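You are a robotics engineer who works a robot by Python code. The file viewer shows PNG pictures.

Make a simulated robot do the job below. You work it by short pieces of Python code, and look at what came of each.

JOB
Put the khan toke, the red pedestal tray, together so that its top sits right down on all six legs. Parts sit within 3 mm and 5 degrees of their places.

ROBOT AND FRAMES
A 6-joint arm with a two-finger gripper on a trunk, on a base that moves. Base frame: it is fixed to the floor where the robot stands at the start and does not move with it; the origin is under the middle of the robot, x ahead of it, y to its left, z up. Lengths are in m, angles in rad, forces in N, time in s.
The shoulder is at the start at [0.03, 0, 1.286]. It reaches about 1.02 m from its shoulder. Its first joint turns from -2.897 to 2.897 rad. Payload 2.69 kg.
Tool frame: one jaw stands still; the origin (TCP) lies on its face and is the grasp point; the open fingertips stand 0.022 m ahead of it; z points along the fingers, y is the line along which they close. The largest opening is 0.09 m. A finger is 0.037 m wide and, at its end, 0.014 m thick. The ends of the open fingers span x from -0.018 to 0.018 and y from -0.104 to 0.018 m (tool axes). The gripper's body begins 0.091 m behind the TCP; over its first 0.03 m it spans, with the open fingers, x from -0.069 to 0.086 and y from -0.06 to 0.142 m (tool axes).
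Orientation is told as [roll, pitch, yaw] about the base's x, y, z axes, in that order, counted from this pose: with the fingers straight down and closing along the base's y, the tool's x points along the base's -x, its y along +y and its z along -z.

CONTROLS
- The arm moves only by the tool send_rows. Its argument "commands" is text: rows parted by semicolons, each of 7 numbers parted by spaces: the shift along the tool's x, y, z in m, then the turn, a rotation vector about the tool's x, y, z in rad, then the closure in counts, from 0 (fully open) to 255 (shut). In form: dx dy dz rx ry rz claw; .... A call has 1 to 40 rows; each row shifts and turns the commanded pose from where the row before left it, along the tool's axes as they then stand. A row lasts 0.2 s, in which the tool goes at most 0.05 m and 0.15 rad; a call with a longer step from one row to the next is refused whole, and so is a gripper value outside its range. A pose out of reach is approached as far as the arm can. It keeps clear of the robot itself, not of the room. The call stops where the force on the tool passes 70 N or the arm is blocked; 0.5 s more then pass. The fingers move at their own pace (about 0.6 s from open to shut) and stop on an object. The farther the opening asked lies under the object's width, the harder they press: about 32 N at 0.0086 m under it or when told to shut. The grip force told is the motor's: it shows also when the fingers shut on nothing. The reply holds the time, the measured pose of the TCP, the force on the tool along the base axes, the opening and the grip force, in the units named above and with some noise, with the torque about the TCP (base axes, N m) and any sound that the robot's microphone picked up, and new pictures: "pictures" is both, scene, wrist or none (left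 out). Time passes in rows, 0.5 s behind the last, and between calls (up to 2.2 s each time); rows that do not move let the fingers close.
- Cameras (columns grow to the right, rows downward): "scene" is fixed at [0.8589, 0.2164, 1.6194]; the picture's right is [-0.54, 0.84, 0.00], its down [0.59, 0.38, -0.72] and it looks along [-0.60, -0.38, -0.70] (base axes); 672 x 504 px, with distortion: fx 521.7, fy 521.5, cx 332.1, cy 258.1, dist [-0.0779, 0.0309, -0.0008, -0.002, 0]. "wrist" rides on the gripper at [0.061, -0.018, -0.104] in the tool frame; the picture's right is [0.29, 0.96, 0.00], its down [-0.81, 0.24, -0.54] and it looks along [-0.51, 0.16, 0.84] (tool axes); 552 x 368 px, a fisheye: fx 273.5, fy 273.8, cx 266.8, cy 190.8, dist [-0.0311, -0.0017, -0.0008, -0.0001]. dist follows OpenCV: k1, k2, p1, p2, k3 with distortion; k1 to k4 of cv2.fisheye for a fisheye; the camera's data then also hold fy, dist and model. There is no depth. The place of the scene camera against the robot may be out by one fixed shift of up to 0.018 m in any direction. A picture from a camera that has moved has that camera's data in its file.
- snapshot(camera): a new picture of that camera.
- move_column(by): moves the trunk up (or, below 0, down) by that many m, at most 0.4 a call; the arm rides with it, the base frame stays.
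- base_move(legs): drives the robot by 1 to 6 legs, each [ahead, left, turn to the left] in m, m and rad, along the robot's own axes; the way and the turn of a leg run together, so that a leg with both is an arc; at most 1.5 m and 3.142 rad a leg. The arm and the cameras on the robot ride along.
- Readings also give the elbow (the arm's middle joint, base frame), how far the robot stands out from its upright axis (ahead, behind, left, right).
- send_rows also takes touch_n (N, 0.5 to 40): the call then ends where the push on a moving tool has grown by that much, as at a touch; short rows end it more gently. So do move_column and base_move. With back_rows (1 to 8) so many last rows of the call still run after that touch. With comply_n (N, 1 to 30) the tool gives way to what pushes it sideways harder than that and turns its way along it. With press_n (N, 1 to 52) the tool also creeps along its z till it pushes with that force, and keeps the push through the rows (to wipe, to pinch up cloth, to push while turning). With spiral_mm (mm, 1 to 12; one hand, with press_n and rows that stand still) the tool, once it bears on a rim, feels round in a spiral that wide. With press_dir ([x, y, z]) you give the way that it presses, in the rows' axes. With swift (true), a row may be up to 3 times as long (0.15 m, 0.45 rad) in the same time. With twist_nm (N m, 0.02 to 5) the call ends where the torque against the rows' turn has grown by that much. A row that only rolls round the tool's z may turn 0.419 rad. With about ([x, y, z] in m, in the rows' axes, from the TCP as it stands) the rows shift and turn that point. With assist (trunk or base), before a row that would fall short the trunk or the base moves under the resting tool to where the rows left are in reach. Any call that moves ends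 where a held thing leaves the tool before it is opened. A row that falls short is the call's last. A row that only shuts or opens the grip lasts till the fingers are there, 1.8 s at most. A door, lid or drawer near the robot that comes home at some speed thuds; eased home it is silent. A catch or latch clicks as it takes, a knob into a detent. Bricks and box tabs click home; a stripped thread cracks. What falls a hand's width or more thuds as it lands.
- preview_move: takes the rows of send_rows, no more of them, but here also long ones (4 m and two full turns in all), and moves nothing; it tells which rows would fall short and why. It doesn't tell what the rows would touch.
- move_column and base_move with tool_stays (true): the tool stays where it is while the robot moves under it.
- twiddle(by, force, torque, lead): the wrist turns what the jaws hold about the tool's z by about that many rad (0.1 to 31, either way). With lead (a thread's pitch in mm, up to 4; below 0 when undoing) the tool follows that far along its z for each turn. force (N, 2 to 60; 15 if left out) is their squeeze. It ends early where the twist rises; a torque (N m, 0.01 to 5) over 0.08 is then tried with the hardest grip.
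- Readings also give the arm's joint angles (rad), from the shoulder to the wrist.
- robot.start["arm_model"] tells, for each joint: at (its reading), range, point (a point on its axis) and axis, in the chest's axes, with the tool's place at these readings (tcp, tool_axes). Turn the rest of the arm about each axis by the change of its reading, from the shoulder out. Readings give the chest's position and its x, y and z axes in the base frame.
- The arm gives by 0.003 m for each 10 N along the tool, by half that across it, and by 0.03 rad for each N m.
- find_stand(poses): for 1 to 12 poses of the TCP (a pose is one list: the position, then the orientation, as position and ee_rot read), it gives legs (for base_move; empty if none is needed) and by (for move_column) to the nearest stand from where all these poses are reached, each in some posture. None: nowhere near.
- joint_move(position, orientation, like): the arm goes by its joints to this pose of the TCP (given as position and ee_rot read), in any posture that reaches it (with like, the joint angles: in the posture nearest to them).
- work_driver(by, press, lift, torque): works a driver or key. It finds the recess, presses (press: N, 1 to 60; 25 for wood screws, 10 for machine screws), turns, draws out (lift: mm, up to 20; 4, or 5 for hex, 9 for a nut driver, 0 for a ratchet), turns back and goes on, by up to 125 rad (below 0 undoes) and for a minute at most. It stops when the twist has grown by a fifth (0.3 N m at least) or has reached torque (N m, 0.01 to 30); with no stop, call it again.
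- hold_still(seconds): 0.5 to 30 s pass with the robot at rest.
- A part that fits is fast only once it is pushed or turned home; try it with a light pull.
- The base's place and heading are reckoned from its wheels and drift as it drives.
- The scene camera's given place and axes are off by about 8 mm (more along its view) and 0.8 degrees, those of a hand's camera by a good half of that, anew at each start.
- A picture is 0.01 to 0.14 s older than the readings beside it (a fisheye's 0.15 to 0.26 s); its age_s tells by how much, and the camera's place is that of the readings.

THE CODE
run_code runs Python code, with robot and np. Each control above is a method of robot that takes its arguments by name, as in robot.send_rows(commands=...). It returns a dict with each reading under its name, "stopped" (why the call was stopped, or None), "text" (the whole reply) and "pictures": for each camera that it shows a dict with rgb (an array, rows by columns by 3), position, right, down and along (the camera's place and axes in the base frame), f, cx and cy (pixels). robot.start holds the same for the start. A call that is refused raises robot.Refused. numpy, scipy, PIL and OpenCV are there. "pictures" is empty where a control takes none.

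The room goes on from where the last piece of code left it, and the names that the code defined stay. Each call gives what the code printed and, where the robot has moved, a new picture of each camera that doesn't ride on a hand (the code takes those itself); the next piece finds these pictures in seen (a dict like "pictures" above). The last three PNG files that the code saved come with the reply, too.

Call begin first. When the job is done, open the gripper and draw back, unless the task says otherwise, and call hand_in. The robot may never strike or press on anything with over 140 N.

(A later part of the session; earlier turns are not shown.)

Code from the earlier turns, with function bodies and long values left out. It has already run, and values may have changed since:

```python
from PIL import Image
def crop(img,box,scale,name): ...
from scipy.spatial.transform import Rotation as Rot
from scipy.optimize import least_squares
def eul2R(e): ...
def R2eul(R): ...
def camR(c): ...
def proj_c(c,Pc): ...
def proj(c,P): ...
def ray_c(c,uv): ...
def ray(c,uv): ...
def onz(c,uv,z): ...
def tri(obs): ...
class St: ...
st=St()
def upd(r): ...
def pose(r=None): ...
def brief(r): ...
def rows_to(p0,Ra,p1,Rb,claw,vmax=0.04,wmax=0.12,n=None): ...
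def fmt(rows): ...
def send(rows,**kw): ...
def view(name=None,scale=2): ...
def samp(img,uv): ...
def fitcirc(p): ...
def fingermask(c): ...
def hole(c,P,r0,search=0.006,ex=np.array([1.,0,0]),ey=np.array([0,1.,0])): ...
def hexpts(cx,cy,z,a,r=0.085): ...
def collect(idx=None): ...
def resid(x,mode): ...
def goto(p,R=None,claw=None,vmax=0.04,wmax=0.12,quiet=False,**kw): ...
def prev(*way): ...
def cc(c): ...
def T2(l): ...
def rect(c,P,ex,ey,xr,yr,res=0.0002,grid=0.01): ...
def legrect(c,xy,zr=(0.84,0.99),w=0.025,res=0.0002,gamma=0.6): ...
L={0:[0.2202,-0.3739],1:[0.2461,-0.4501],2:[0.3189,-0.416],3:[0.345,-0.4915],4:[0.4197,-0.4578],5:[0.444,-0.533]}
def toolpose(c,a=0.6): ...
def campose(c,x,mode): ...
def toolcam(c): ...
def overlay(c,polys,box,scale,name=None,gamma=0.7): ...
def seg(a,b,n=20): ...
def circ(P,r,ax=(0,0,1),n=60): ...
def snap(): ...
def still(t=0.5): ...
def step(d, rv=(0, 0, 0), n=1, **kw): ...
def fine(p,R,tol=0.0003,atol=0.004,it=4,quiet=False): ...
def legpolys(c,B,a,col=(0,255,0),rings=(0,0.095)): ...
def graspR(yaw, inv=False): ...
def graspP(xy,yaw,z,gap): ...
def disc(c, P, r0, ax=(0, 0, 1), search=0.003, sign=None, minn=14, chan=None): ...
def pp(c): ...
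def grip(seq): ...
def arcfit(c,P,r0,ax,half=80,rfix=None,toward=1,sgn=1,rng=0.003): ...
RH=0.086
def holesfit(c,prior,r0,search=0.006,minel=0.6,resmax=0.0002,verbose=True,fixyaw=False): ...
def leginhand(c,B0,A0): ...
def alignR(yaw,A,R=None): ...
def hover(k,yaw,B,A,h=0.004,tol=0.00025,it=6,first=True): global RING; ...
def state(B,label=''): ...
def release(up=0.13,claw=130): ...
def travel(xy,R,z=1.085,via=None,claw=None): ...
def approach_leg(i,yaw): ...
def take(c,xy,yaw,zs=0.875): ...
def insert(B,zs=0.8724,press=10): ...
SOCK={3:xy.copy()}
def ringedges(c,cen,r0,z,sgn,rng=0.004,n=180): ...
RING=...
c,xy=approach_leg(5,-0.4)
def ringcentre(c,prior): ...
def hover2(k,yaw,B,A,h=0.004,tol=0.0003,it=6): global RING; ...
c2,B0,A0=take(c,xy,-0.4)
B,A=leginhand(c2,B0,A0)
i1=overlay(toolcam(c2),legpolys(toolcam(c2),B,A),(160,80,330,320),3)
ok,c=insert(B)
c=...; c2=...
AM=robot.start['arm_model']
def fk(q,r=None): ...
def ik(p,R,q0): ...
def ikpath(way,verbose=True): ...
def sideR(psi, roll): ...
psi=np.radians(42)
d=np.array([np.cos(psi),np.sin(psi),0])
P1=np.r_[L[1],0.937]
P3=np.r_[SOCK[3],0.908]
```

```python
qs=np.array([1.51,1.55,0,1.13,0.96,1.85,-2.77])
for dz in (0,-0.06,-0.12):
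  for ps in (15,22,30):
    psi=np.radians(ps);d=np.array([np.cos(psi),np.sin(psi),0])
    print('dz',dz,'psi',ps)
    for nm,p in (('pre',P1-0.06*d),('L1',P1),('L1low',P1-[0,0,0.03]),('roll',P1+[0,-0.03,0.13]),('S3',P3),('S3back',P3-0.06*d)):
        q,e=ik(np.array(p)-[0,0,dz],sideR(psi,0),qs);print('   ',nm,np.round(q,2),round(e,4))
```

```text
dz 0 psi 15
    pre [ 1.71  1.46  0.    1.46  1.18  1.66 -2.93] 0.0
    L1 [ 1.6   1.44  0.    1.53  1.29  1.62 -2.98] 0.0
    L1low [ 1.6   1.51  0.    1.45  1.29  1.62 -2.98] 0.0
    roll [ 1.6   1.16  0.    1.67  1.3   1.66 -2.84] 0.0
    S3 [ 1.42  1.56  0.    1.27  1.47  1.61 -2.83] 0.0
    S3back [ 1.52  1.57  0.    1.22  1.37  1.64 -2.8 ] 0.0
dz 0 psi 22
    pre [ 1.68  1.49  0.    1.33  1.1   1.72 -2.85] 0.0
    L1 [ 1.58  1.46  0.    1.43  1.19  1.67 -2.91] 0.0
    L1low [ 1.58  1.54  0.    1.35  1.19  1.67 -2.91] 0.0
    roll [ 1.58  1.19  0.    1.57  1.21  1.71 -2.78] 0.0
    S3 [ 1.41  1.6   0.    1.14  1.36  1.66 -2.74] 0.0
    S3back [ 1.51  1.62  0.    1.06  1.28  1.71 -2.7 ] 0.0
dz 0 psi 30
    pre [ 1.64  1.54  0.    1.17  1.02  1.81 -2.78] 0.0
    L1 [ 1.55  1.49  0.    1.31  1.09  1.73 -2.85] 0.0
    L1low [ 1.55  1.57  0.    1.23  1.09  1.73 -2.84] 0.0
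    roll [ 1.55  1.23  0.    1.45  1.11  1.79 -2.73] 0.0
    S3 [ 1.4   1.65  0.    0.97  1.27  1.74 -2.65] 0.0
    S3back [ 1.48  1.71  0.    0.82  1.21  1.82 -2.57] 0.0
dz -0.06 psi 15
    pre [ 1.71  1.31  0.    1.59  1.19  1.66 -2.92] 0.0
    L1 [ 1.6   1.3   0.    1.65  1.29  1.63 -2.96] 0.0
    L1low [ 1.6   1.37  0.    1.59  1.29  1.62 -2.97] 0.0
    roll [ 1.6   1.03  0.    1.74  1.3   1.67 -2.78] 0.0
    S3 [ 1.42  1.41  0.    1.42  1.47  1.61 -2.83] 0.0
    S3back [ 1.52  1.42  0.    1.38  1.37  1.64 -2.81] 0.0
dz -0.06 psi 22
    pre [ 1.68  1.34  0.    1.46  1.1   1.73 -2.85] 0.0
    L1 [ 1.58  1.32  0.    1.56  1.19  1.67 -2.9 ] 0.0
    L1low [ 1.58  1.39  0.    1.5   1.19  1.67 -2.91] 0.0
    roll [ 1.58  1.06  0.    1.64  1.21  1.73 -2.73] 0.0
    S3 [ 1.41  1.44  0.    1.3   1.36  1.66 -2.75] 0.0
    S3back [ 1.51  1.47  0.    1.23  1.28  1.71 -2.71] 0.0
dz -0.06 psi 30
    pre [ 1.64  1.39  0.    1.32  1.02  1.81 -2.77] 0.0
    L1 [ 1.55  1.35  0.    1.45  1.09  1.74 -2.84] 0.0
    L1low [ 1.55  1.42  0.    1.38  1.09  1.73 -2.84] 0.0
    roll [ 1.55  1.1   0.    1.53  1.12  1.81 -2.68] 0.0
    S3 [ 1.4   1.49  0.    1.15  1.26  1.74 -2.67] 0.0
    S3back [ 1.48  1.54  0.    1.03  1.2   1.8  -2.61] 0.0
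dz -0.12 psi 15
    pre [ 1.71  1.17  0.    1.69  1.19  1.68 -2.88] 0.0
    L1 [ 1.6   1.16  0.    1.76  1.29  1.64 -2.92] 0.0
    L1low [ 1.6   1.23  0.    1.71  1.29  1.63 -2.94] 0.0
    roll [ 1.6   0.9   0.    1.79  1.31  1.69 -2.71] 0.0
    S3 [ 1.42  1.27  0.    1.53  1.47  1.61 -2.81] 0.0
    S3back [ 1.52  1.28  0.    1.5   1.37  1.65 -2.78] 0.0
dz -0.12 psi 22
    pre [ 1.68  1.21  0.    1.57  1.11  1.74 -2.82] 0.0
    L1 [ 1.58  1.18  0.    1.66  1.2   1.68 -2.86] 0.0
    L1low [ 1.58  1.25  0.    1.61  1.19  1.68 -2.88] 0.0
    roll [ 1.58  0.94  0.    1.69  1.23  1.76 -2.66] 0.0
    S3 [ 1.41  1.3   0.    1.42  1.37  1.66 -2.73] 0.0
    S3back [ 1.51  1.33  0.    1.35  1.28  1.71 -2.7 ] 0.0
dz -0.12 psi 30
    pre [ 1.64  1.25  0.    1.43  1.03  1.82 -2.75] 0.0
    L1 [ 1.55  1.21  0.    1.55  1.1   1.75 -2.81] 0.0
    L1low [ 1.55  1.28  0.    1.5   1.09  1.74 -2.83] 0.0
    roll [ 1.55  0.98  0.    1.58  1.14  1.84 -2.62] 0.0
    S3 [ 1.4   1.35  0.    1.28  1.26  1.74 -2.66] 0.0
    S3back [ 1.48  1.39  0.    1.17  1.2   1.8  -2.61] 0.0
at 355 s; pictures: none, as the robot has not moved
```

```python
psi=np.radians(28);d=np.array([np.cos(psi),np.sin(psi),0]);RD=sideR(psi,0);RU=sideR(psi,np.pi)
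Ppre=P1-0.07*d+RD[:,1]*0.019
way=[([0.18,-0.50,1.13],[0,0,psi]),([Ppre[0],Ppre[1]-0.02,1.10],eul2R([0,-0.8,psi])),([Ppre[0],Ppre[1]-0.01,1.07],RD),(Ppre,RD)]
ikpath(way);prev(*way)
st.claw=110
for p,R in way[:3]: o=goto(p,R,wmax=0.1)
o=goto(*way[3],vmax=0.01,touch_n=5);print(o['text'])
c=view('a.png')
```

```text
[ 1.28  0.53  0.    1.87  0.    0.74 -1.77] err 0.0000 maxstep 0.15  wrist [ 0.18  -0.5    1.368] elbow [ 0.0986 -0.2292  1.6164]
[ 1.58  0.78  0.    1.73  0.74  1.2  -2.56] err 0.0000 maxstep 0.10  wrist [ 0.0247 -0.5663  1.2658] elbow [ 0.0271 -0.3148  1.5459]
[ 1.68  1.21  0.    1.49  1.02  1.82 -2.77] err 0.0000 maxstep 0.05  wrist [-0.0348 -0.5879  1.0701] elbow [-0.0131 -0.3925  1.391 ]
[ 1.68  1.51  0.    1.26  1.    1.78 -2.83] err 0.0000 maxstep 0.03  wrist [-0.0348 -0.5779  0.9371] elbow [-0.0154 -0.406   1.2713]
10 every row is in reach
t 359.2 pos [0.1795, -0.4997, 1.1292] rot [-0.002, -0.001, 0.492] F [-0.5, 0.9, 0.6] M [0.05, -0.05, 0.02] open 0.0508 0.0 stop None
t 361.4 pos [0.174, -0.4854, 1.1019] rot [0.002, -0.796, 0.481] F [-0.6, -0.1, -0.2] M [0.0, -0.01, -0.03] open 0.0508 0.0 stop None
t 364.0 pos [0.1772, -0.4776, 1.0683] rot [-2.366, -1.565, 2.856] F [0.6, -1.1, 0.7] M [0.0, 0.01, -0.03] open 0.0508 0.1 stop None
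t 369.7 pos [0.173, -0.4642, 0.9378] rot [0.975, -1.566, -0.484] F [0.5, -1.1, -0.1] M [0.02, 0.0, -0.01] open 0.0508 0.1 stop None
t: 369.7
position: [0.173, -0.4642, 0.9378]
ee_rot: [0.975, -1.566, -0.484]
wrist_force: [0.5, -1.1, -0.1]
moment: [0.02, 0.0, -0.01]
opening: 0.0508
finger_force: 0.1
joint angles: [1.686, 1.496, 0.0, 1.285, 0.995, 1.77, -2.84]
elbow: [-0.0167, -0.4063, 1.2759]
joints allow a turn about the tool's z of: [5.76, -0.175]
trunk travel left (down, up): [-0.355, 0.185]
robot x, y, heading: [0.0008, 0.0019, -0.004]
stands out: [0.27, 0.27, 0.27, 0.638]
chest position: [0.0007, -0.005, 1.2852]
chest axes: [[1.0, 0.0, -0.0001], [0.0, 1.0, 0.0035], [0.0001, -0.0035, 1.0]]
at 370 s; pictures: scene, a.png
```

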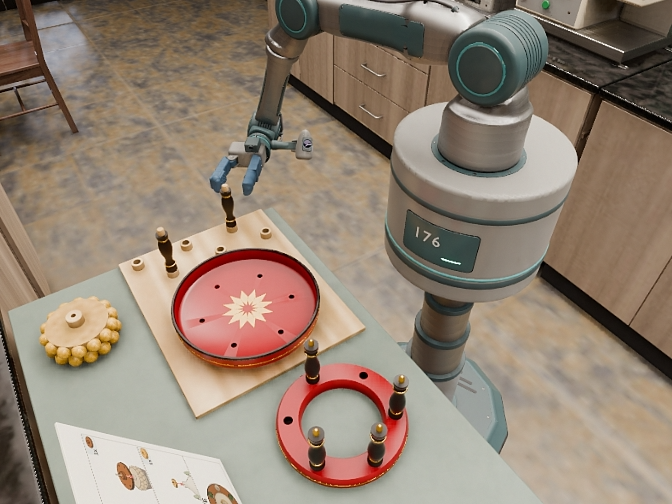

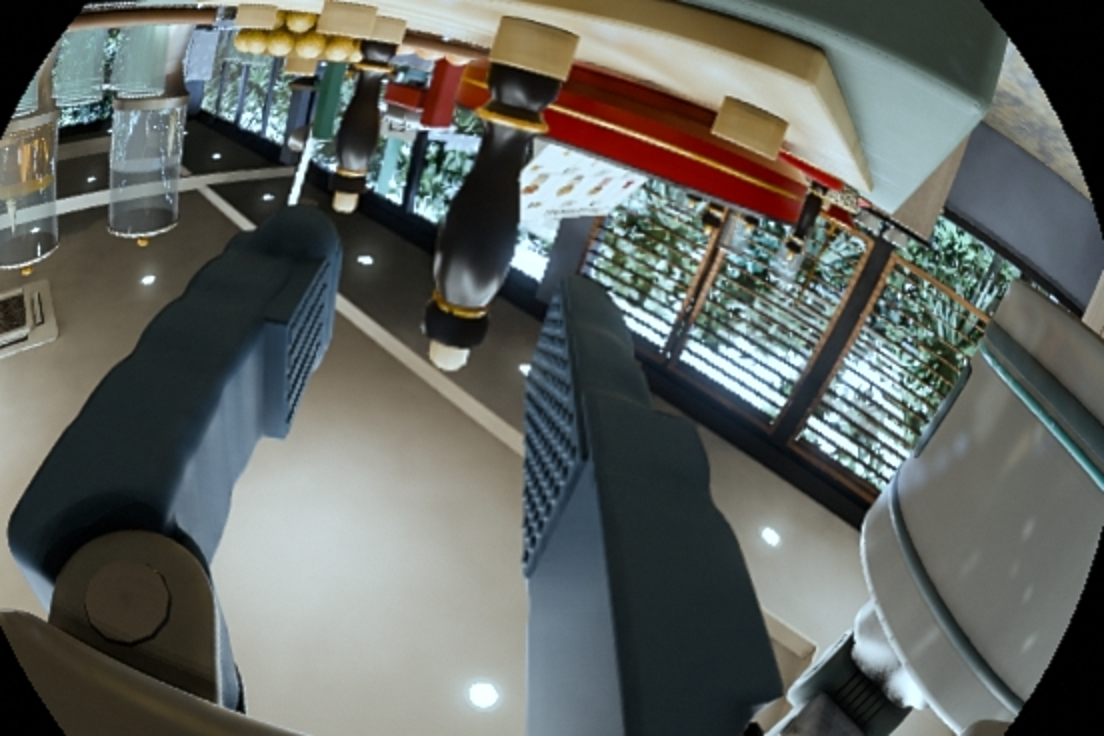

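```python
i0=legrect(cc(c),L[1],res=0.0002)
Pg=P1+0.003*d+RD[:,1]*(0.0125+0.006)
o=goto(Pg,RD,vmax=0.008,touch_n=3)
still();c=snap();print(toolpose(c)[0],Pg)
i1=legrect(cc(c),L[1],res=0.0002)
Image.fromarray(np.hstack([i0,i1])).save('a.png')
overlay(cc(c),legpolys(cc(c),L[1]+[0.970],[0,0,-1]),(100,0,400,300),3,'b.png')
```

```text
t 373.8 pos [0.2411, -0.4336, 0.9374] rot [-2.606, -1.566, 3.093] F [-0.1, 0.5, 0.7] M [0.03, 0.03, -0.01] open 0.0508 0.1 stop None
[ 0.2409 -0.4326  0.937 ] [ 0.2401 -0.4324  0.937 ]
at 374 s; pictures: scene, a.png, b.png
```

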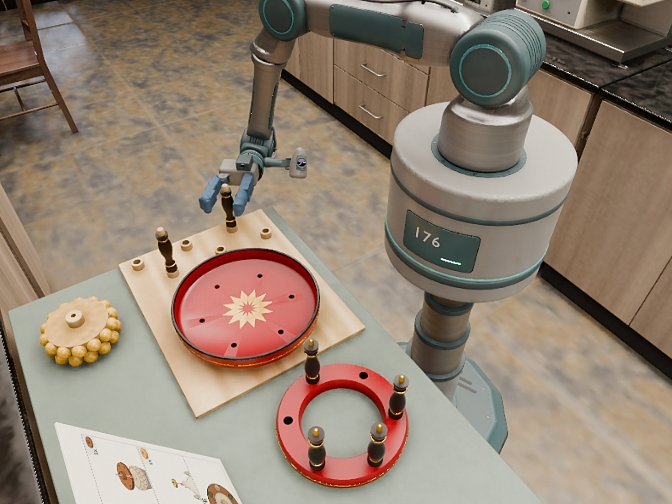

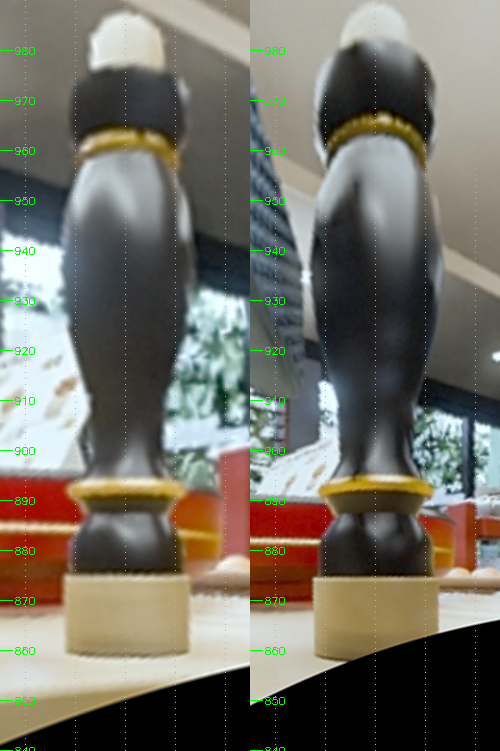

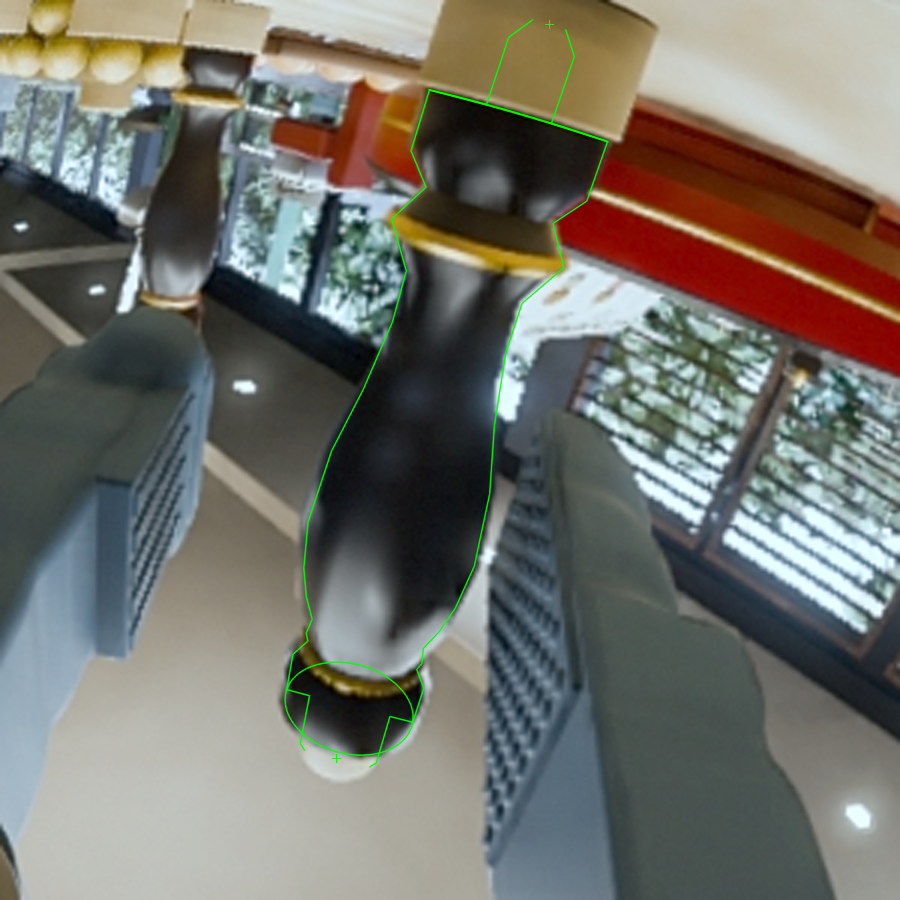

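```python
p,R=toolpose(c);print('leg in tool',R.T@(P1-p))
o=step(-0.0055*R[:,1],n=4,touch_n=3);h=still();print('pre',h['mean force'])
o=grip([140,155,165,170,175,180,185,190,195,200,210,220,230,255,255]);brief(o)
h=still(1.0);print('gripped',h['mean force'],h['moment'],h['opening'],h['finger_force']);cg=snap()
p,R=toolpose(cg);B0=R.T@(np.r_[L[1],0.970]-p);A0=R.T@np.array([0,0,-1.]);print(B0,A0)
o=step([0,0,0.02],n=8,touch_n=6);brief(o)
assert not o['stopped']
o=step([0,0,0.075],n=5);brief(o)
still();c2=snap()
i1=overlay(toolcam(cg),legpolys(toolcam(cg),B0,A0),(150,0,350,300),3)
i2=overlay(toolcam(c2),legpolys(toolcam(c2),B0,A0),(150,0,350,300),3)
Image.fromarray(np.hstack([i1,i2])).save('a.png')
```

```text
leg in tool [ 0.0001 -0.0179 -0.0036]
pre [-0.38, 0.12, -0.15]
t 380.5 pos [0.2439, -0.4379, 0.9371] rot [-1.361, -1.564, 1.843] F [-0.1, -0.4, 1.5] M [-0.06, -0.06, 0.0] open 0.0212 30.9 stop None
gripped [0.73, -1.17, 1.63] [-0.09, -0.05, -0.03] 0.0212 30.7
[-0.0331 -0.0131 -0.0049] [1.     0.0064 0.0019]
t 383.5 pos [0.2439, -0.4378, 0.9568] rot [-0.899, -1.567, 1.381] F [0.1, -0.6, 0.2] M [0.01, -0.03, 0.0] open 0.0212 31.0 stop None
t 384.9 pos [0.2428, -0.4376, 1.0301] rot [3.092, -1.57, -2.608] F [-0.1, -0.2, 0.2] M [-0.01, -0.04, 0.0] open 0.0212 31.3 stop None
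at 385 s; pictures: scene, a.png
```

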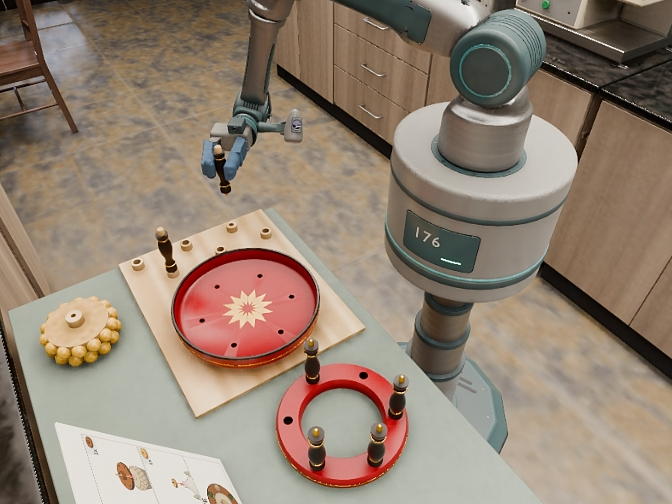

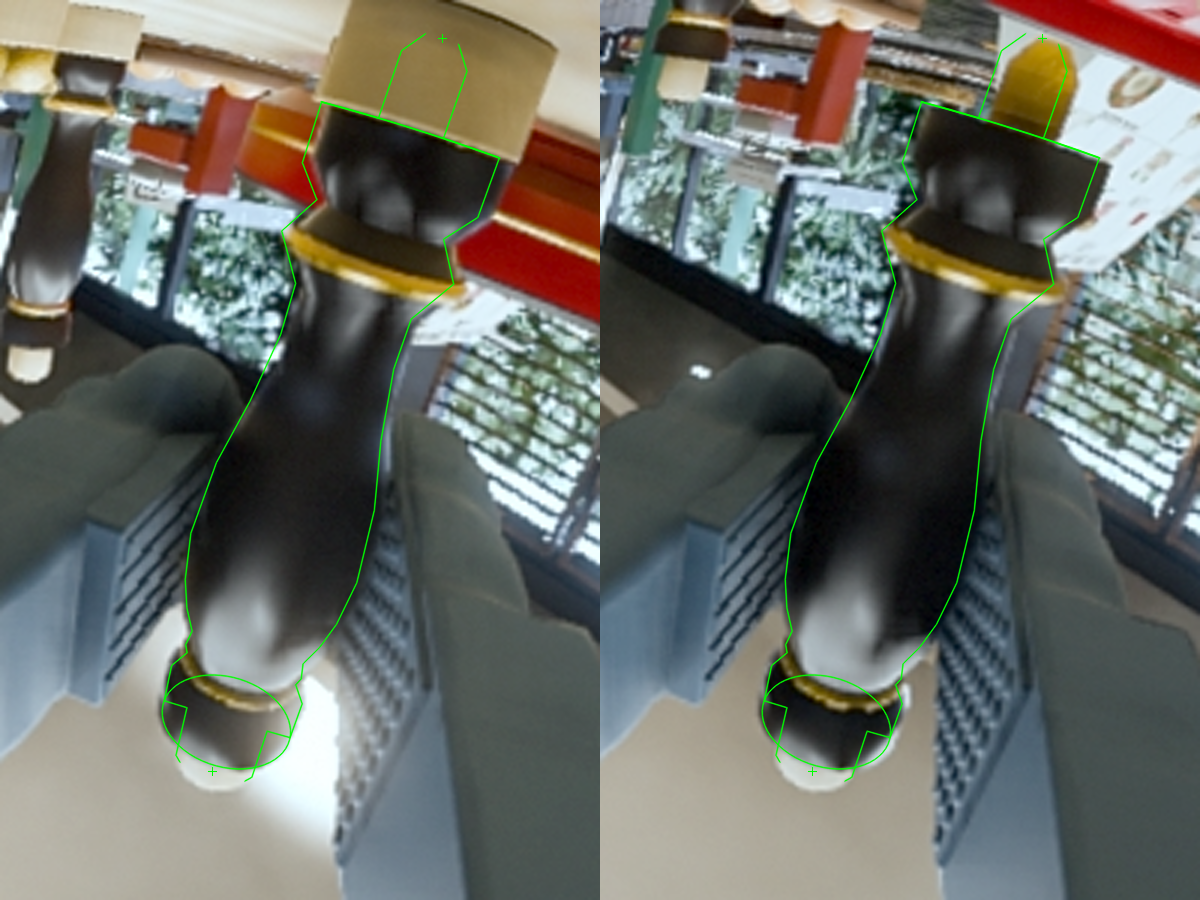

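```python
o=send([[0,0,0,0,0,np.pi/24,255]]*24);brief(o);print(o['joint angles'])
still();c3=snap()
overlay(toolcam(c3),legpolys(toolcam(c3),B0,A0),(0,0,552,368),2,'a.png')
crop(robot.snapshot(camera='scene')['pictures']['scene']['rgb'],(110,90,330,290),4,'b.png')
```

```text
t 390.6 pos [0.2426, -0.4372, 1.0302] rot [2.562, 1.565, -0.096] F [0.0, -0.3, 0.2] M [-0.01, -0.02, 0.01] open 0.0212 30.2 stop None
[1.566, 1.246, 0.0, 1.597, 1.11, 1.71, 0.262]
at 391 s; pictures: scene, a.png, b.png
```

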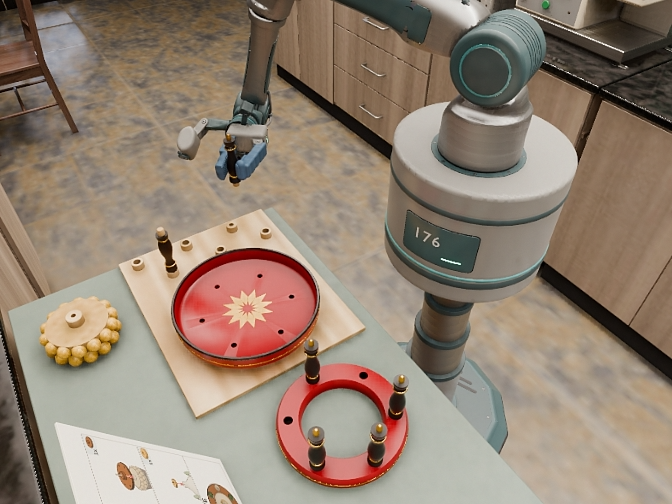

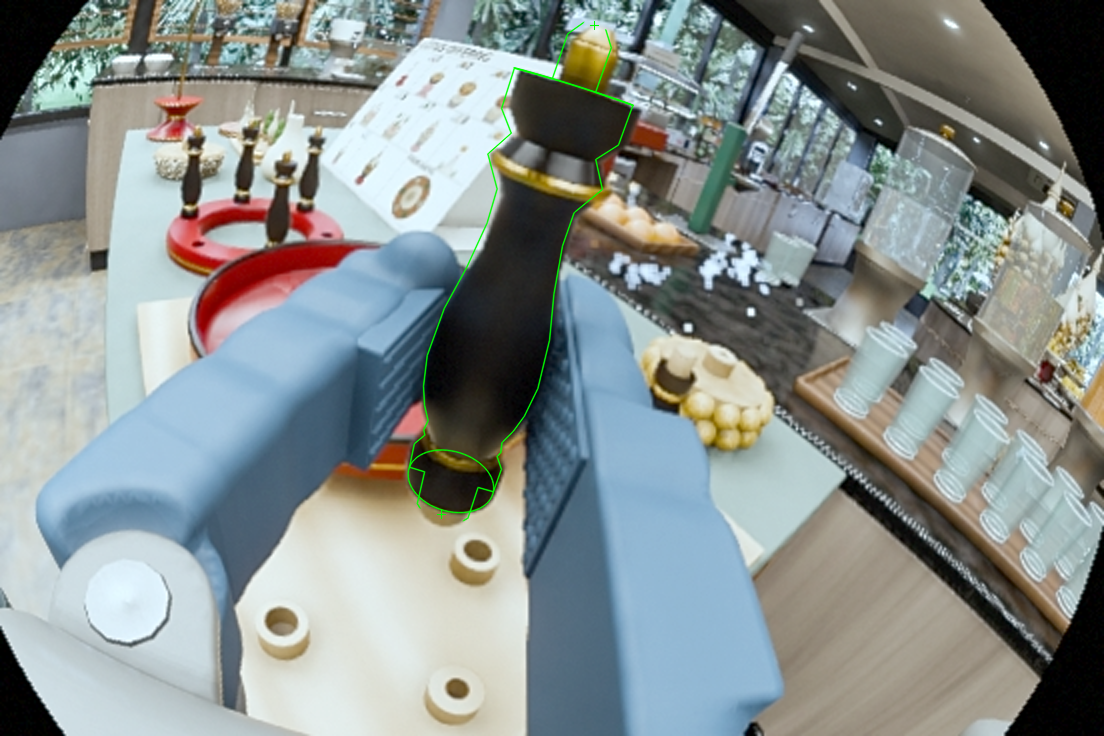

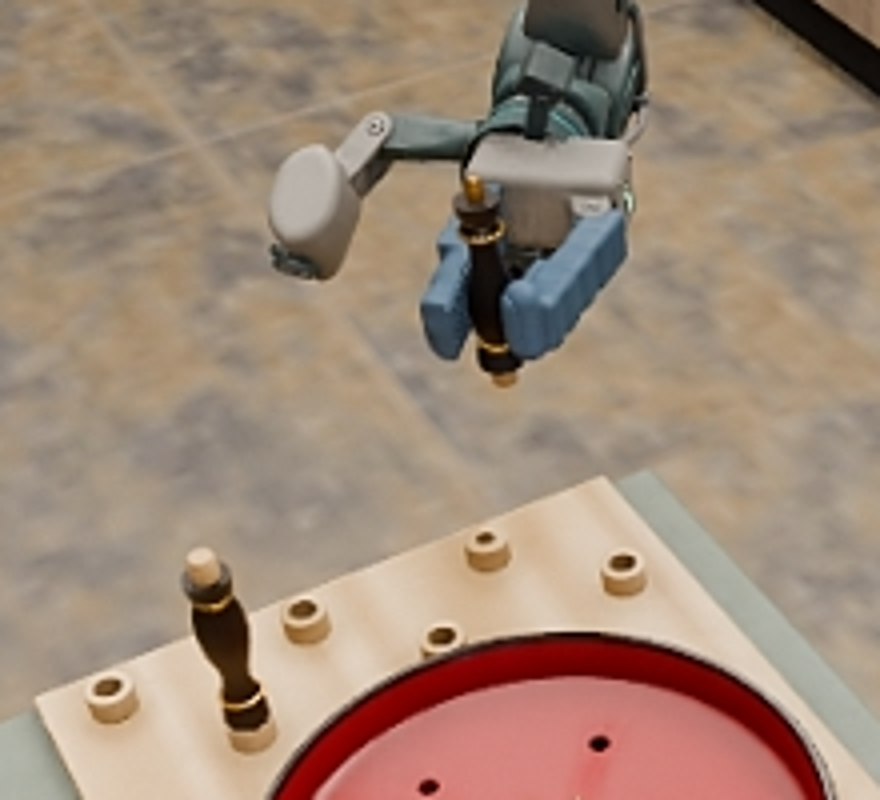

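```python
def sidefit(c,B0,A0):
    tc=toolcam(c)
    print('free',arcfit(tc,B0,0.0116,A0,half=85,rng=0.002))
    B,r_,sd,n=arcfit(tc,B0,0.0116,A0,half=85,rfix=0.0116,rng=0.002)
    print('B',B*1000,sd,n);return B
B=sidefit(c3,B0,A0)
T=B0+0.095*A0+np.array([0,0.0006,0]);A=(T-B)/np.linalg.norm(T-B);print(A)
E=B-0.0135*A
Rd=alignR(0,A,RU)
S3=np.r_[SOCK[3],0.875]
pd=S3+[0,0,0.018]-Rd@E
way=[([pd[0],pd[1],1.03],Rd),(pd,Rd)];ikpath(way)
o=goto(*way[0],vmax=0.02);o=goto(*way[1],vmax=0.01,touch_n=4)
def sockview(S,B,A,name='a.png'):
    still();c=snap();k=cc(c);p,R=toolpose(c)
    Q,sc=disc(k,S,0.0078,search=0.003);Q2,sc2=disc(k,S,0.0124,search=0.003)
    e=Q-(p+R@(B-0.0135*A));print('socket',Q,round(sc,1),Q2,round(sc2,1),'tenon->socket mm',e*1000,'lean',(R@A)[:2]*1000)
    i1=overlay(k,[(circ(Q,0.0078),(255,0,0)),(circ(Q2,0.0124),(0,0,255)),(circ(p+R@B,0.0116,R@A),(0,255,0)),(circ(p+R@(B-0.0135*A),0.006,R@A),(0,255,0))],(180,200,270,310),7,gamma=0.9)
    i2=overlay(k,[],(180,200,270,310),7,gamma=0.9)
    Image.fromarray(np.hstack([i1,i2])).save(name)
    return c,e,Q,Q2
c,e,Q,Q2=sockview(S3,B,A)
```

```text
free (array([-0.0331, -0.0129, -0.005 ]), np.float64(0.011283738748663131), np.float64(0.00032290965080216945), 41)
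B [-33.1289 -12.9629  -4.5699] 0.00022799051477945267 41
[ 0.9999  0.0112 -0.0012]
[1.39 1.35 0.   1.28 1.3  1.72 0.48] err 0.0000 maxstep 0.03  wrist [ 0.1438 -0.6144  1.0303] elbow [ 0.1038 -0.3993  1.3366]
[1.39 1.57 0.   1.06 1.3  1.72 0.48] err 0.0000 maxstep 0.02  wrist [ 0.1438 -0.6144  0.94  ] elbow [ 0.1041 -0.4006  1.2473]
t 393.4 pos [0.3537, -0.5022, 1.0302] rot [0.854, 1.565, -1.797] F [0.4, 0.2, 0.1] M [0.0, 0.02, -0.02] open 0.0212 31.2 stop None
t 398.3 pos [0.3535, -0.5041, 0.9405] rot [1.281, 1.556, -1.369] F [0.2, 0.0, -0.3] M [0.01, 0.01, 0.03] open 0.0212 30.6 stop None
socket [ 0.3453 -0.4933  0.875 ] 14.6 [ 0.3451 -0.4934  0.875 ] 8.0 tenon->socket mm [  0.4698   2.1648 -18.7958] lean [1.4155 3.2967]
at 399 s; pictures: scene, a.png
```

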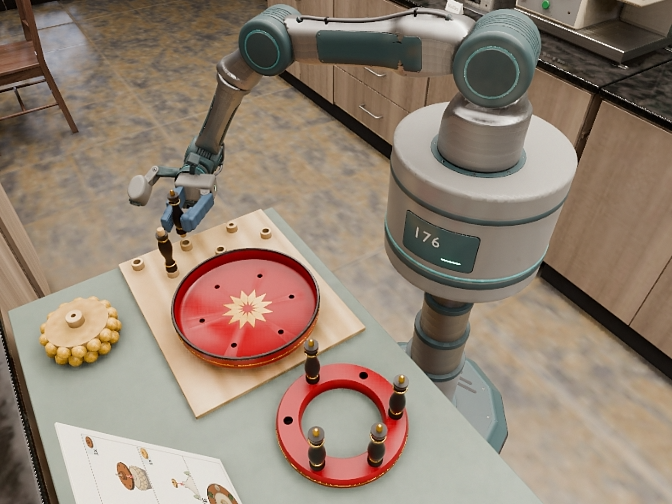

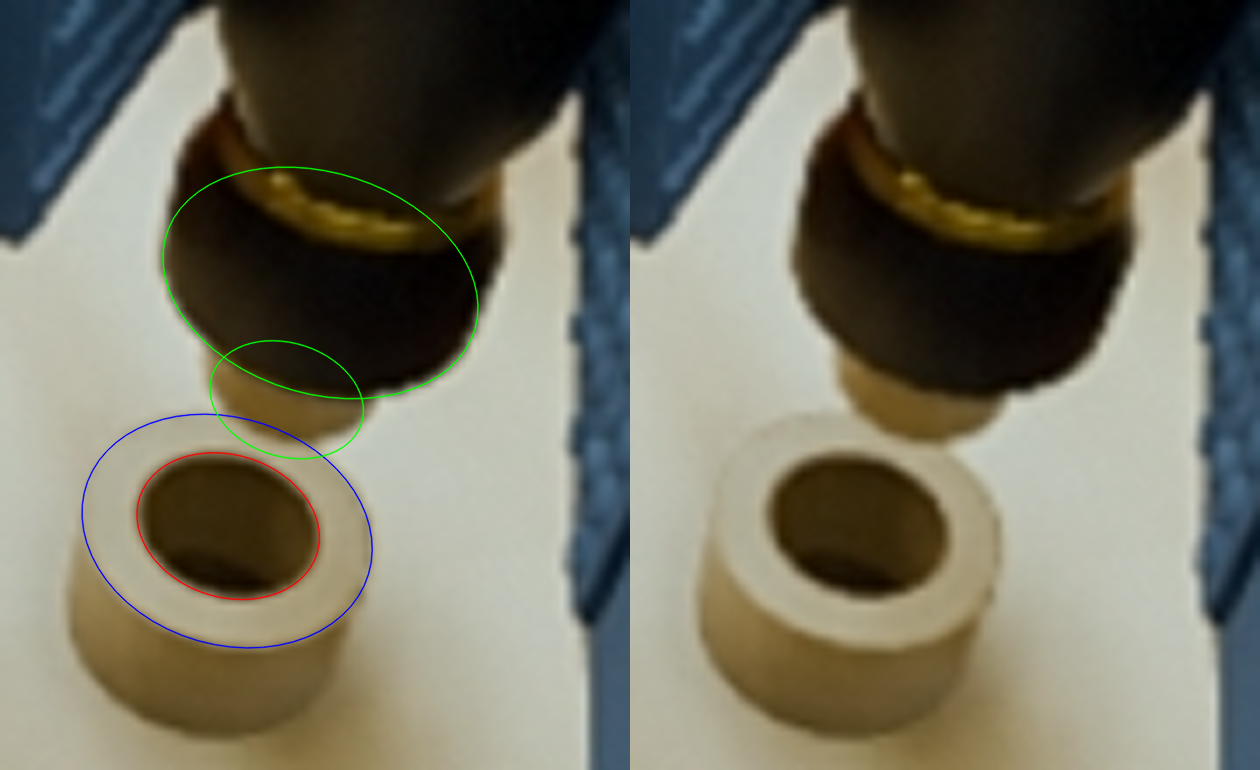

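```python
B=sidefit(c,B,A)
o=step([e[0],e[1],e[2]+0.005],n=5,touch_n=3)
for i in range(4):
    c,e,Q,Q2=sockview(S3,B,A)
    if np.linalg.norm(e[:2])<0.0005 or i==3: break
    step([0.8*e[0],0.8*e[1],0])
```

```text
free (array([-0.0331, -0.0131, -0.0046]), np.float64(0.011561866649517697), np.float64(0.00027209810193188326), 41)
B [-33.1279 -13.0545  -4.5743] 0.00026643803145112954 41
socket [ 0.3451 -0.4935  0.875 ] 9.7 [ 0.3447 -0.4937  0.875 ] 8.1 tenon->socket mm [-1.2    -0.3821 -4.6131] lean [2.1926 2.6918]
socket [ 0.3452 -0.494   0.875 ] 8.9 [ 0.3449 -0.494   0.875 ] 7.3 tenon->socket mm [-0.5988  0.5821 -4.3185] lean [1.0585 2.3374]
socket [ 0.3461 -0.4935  0.875 ] 8.1 [ 0.3456 -0.4938  0.875 ] 7.2 tenon->socket mm [ 0.771   0.3158 -4.1716] lean [2.08   2.8781]
socket [ 0.3453 -0.493   0.875 ] 8.9 [ 0.3449 -0.4933  0.875 ] 7.4 tenon->socket mm [ 0.179  -0.6191 -4.9139] lean [2.3204 2.1398]
at 404 s; pictures: scene, a.png
```

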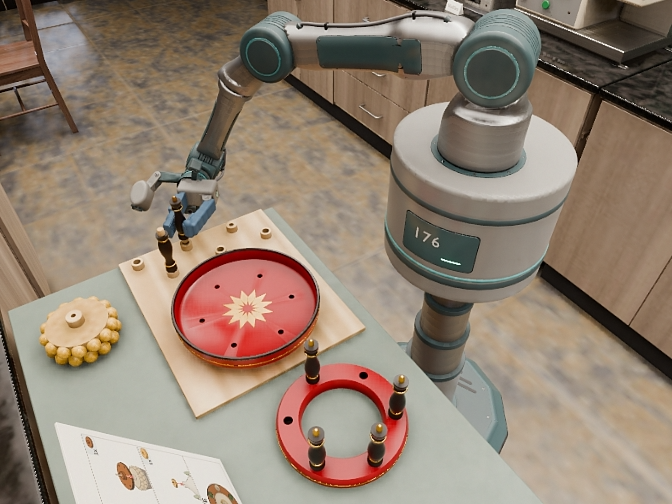

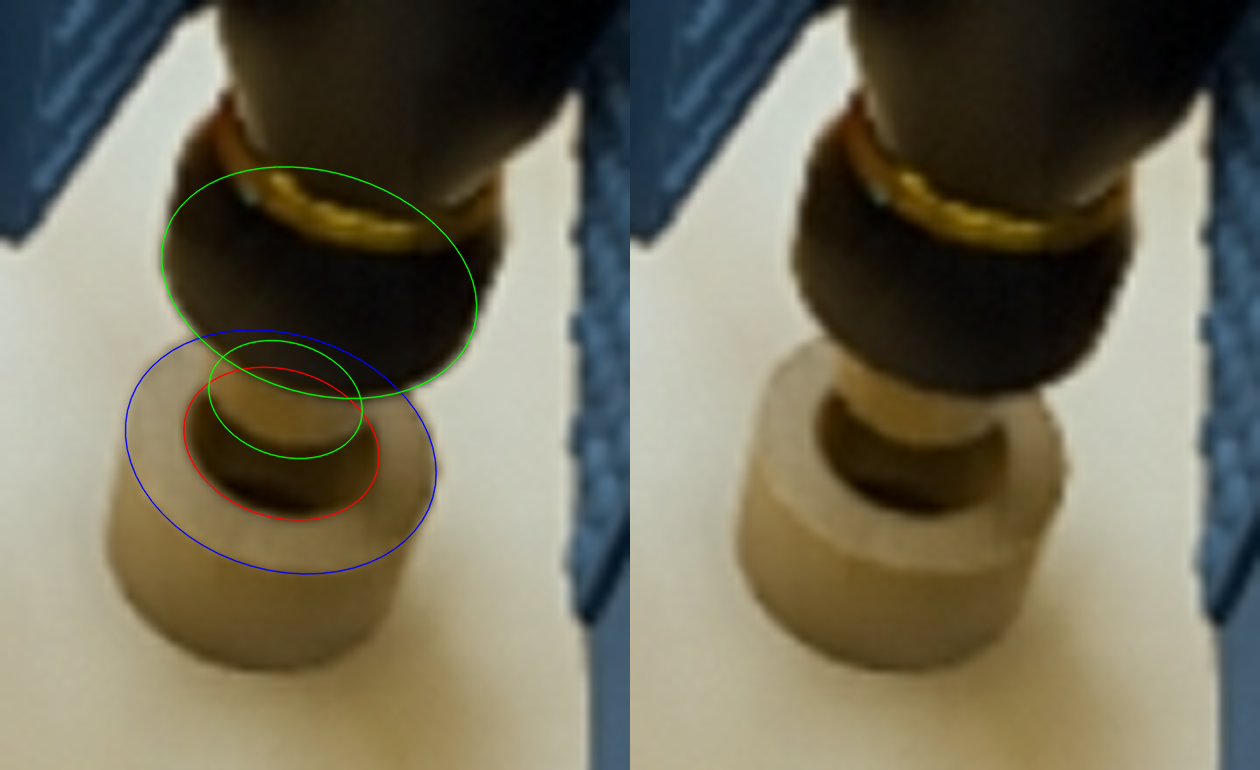

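```python
def lower(B,zs,tn=3):
    for i in range(9):
        o=step([0,0,-0.003],n=3,touch_n=tn)
        if o['stopped']: print(o['stopped'][:40])
        c,F,S=state(B,i)
        if o['stopped'] or F[2]>2.0 or S[2]<zs-0.001: break
    return c,F,S
c,F,S=lower(B,0.875)
overlay(toolcam(c),legpolys(toolcam(c),B,A),(150,0,350,300),3,'a.png')
```

```text
0 shoulder [ 345.5869 -493.0385  890.2392] F [-0.13, -0.01, -0.18] M [0.01, -0.03, 0.03] open 0.0212
1 shoulder [ 344.3332 -492.2897  887.0146] F [0.13, -0.13, 0.43] M [0.01, -0.02, 0.04] open 0.0208
2 shoulder [ 344.9249 -493.2446  883.5368] F [0.54, -1.63, -0.17] M [-0.04, 0.0, -0.01] open 0.0208
3 shoulder [ 345.4594 -492.7355  880.7673] F [-0.17, -1.61, -0.13] M [-0.08, 0.03, 0.01] open 0.0208
4 shoulder [ 344.5832 -493.4151  878.2184] F [-0.01, -1.43, -0.09] M [-0.07, 0.0, 0.03] open 0.0208
5 shoulder [ 344.9582 -492.0075  875.7897] F [0.31, -1.1, 1.74] M [-0.06, 0.01, 0.02] open 0.0208
stopped in row 3: the force on the tool 
6 shoulder [ 345.3512 -492.4185  876.0328] F [-0.25, -0.13, -0.54] M [0.0, -0.02, -0.01] open 0.0212
at 417 s; pictures: scene, a.png
```

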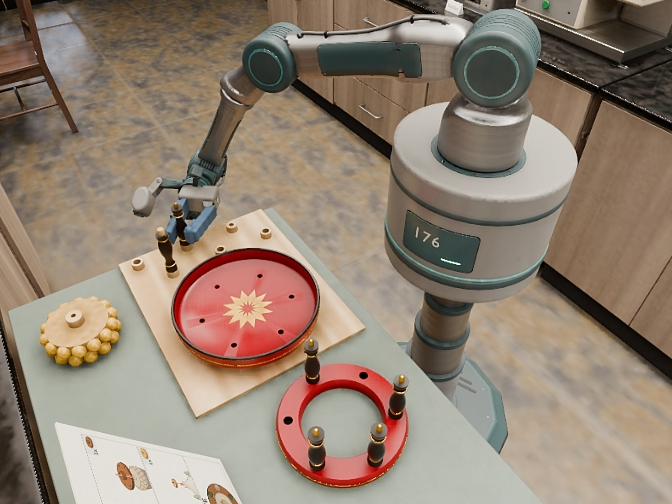

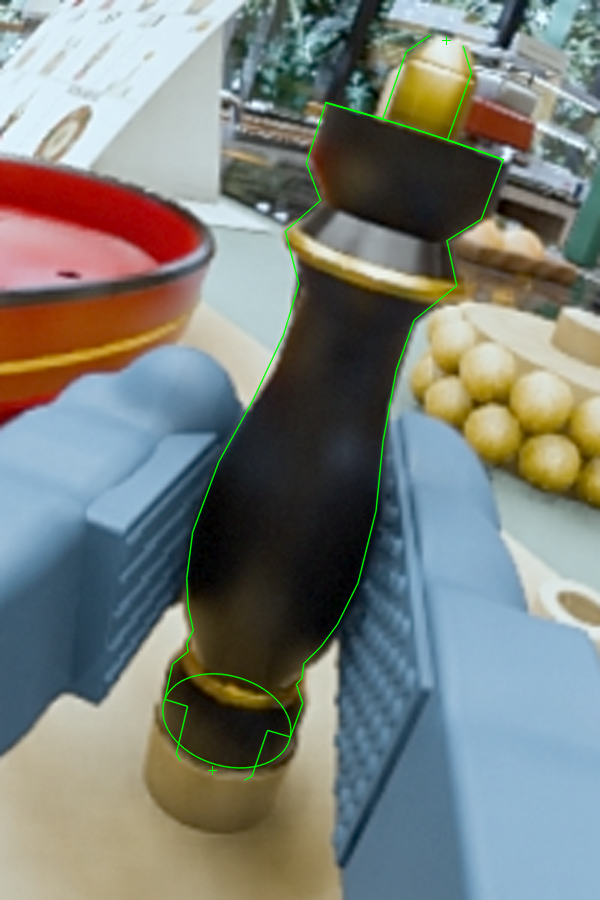

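```python
def side_release():
    o=grip([200,190,180,170,160,140,110,110,110]);brief(o)
    p,R=pose()
    o=step(0.006*R[:,1],n=3,touch_n=4);brief(o)
    o=step(-0.06*R[:,2]+[0,0,0.005],n=8,touch_n=4);brief(o)
    assert not o['stopped']
    still();c=snap()
    p,R=pose()
    o=goto([p[0],p[1],1.08],R,vmax=0.025)
    return c
c=side_release()
overlay(cc(c),legpolys(cc(c),S3+[0.001,0,0],[0,0,1]),(150,0,350,300),3,'a.png')
p,R=pose()
way=[(p,sideR(psi,np.pi/2)),(p,RD),([0.30,-0.50,1.10],eul2R([0,-0.8,psi])),([0.33,-0.48,1.10],eul2R([0,0,0]))]
ikpath(way);prev(*way)
```

```text
t 419.1 pos [0.356, -0.5019, 0.9083] rot [1.592, 1.56, -1.055] F [-0.3, 0.5, -0.2] M [0.01, 0.0, 0.02] open 0.0509 0.1 stop None
t 420.3 pos [0.3565, -0.5077, 0.9091] rot [1.573, 1.559, -1.079] F [-0.7, -0.6, 0.1] M [0.0, -0.03, -0.01] open 0.0509 0.1 stop None
t 423.1 pos [0.3047, -0.5345, 0.9137] rot [1.627, 1.56, -1.022] F [-0.2, 0.1, -0.5] M [0.03, -0.02, 0.0] open 0.0509 0.0 stop None
t 425.5 pos [0.304, -0.5352, 1.0827] rot [1.444, 1.561, -1.206] F [-0.3, 0.4, 0.2] M [0.01, 0.01, 0.01] open 0.0509 0.1 stop None
[ 1.47  1.28  0.    1.25  1.25  1.79 -0.99] err 0.0000 maxstep 0.13  wrist [ 0.0938 -0.6469  1.0827] elbow [ 0.0695 -0.3993  1.3651]
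[ 1.47  1.28  0.    1.25  1.25  1.79 -2.56] err 0.0000 maxstep 0.13  wrist [ 0.0939 -0.6469  1.0827] elbow [ 0.0695 -0.3993  1.3652]
[ 1.37  0.82  0.    1.64  0.86  1.14 -2.42] err 0.0000 maxstep 0.05  wrist [ 0.1493 -0.5801  1.2658] elbow [ 0.0957 -0.3195  1.5321]
[ 1.01  0.65  0.    1.73 -0.    0.76 -1.01] err 0.0000 maxstep 0.15  wrist [ 0.33  -0.48   1.338] elbow [ 0.1782 -0.2379  1.583 ]
13 every row is in reach
at 426 s; pictures: scene, a.png
```

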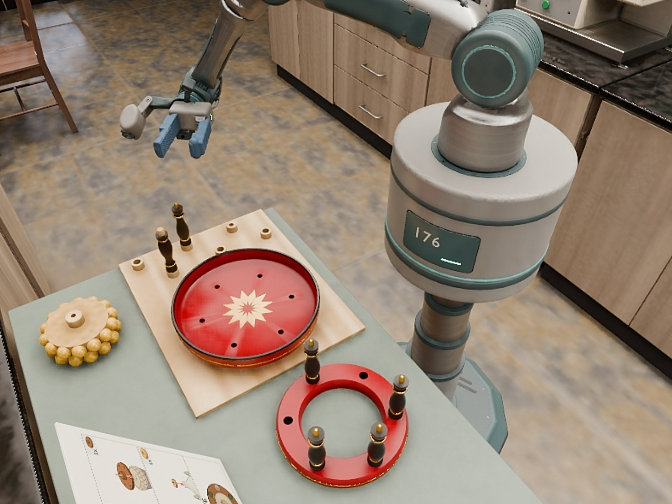

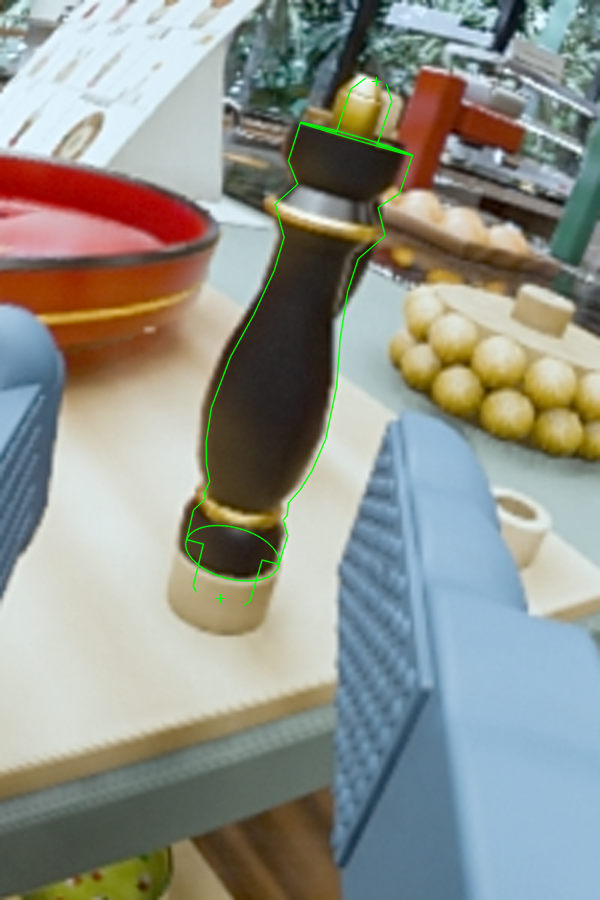

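```python
for p,R in way: o=goto(p,R,quiet=True)
L[3]=[0.345,-0.493]
c,xy=approach_leg(3,-0.4)
```

```text
leg top [ 0.3438 -0.4915  0.97  ] 12.549220471463116 prior [0.345, -0.493]
t 443.6 pos [0.3524, -0.4761, 0.9241] rot [0.026, -0.004, -0.401] F [0.6, -0.1, -0.1] M [0.03, -0.02, 0.01] open 0.0436 0.1 stop None
leg top [ 0.3458 -0.4917  0.97  ] 13.960522569958238 bottom (array([ 0.3455, -0.4919,  0.875 ]), 0.0114, np.float64(0.00014308313852484436), 41)
at 444 s; pictures: scene, a.png
```

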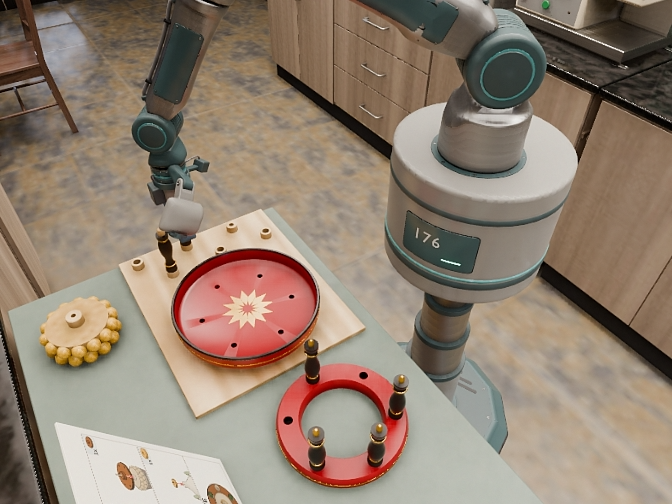

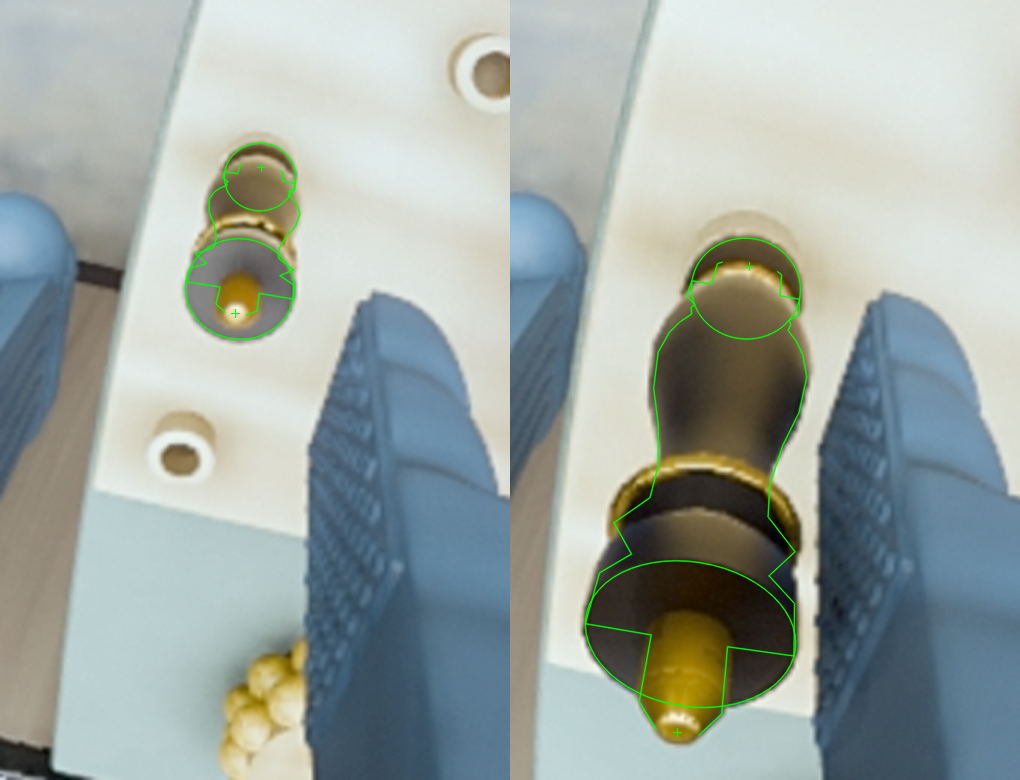

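```python
c2,B0,A0=take(c,xy,-0.4);print(B0,A0)
B,A=leginhand(c2,B0,A0)
i1=overlay(toolcam(c2),legpolys(toolcam(c2),B,A),(160,80,330,320),3)
Image.fromarray(i1).save('b.png')
c,rg=hover2(5,-0.91,B,A)
```

```text
pre [-0.03, 0.22, 0.13]
t 448.7 pos [0.35, -0.4809, 0.9243] rot [0.028, 0.006, -0.399] F [-0.5, 0.2, -0.4] M [0.0, 0.01, -0.02] open 0.024 30.3 stop None
gripped [0.04, -0.25, -0.05] [-0.01, -0.02, 0.01] 0.024 31.2
t 451.9 pos [0.351, -0.481, 0.9464] rot [0.026, 0.004, -0.4] F [-0.4, -0.4, -0.1] M [0.03, 0.02, 0.0] open 0.024 31.0 stop None
t 454.0 pos [0.35, -0.4814, 1.0826] rot [0.028, 0.005, -0.399] F [-0.1, -0.3, -0.3] M [-0.05, 0.02, -0.01] open 0.024 31.1 stop None
[-0.0003 -0.0136  0.0489] [ 0.0033  0.028  -0.9996]
leg in hand B [  0.2169 -13.6036  48.8577] axis [-0.006   0.0303 -0.9995] sd 0.14 41 10.7
centre [0.5024 0.0076] 109 0.00010833034840715746 hole {'P': array([ 0.555 , -0.0599,  0.8724]), 'uv': array([252.4196,  89.7876]), 'r': np.float64(0.0071708851159448285), 'res': np.float64(7.749790518865878e-05)} rad 0.08554341172332643 ang 0.1384793716576329 prior [0.503  0.0072 0.8724 0.1358]
  centre [0.5023 0.0073] 99 0.14 err mm [1.4376 0.9794 0.6655] lean [-0.1192 -3.1262]
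  centre [0.5033 0.0074] 98 0.1 err mm [-0.5717  0.7815  1.3434] lean [-0.0922 -2.5691]
  centre [0.5025 0.0075] 99 0.08 err mm [0.1072 0.0832 1.4539] lean [ 0.5974 -3.4892]
at 468 s; pictures: scene, b.png, a.png
```

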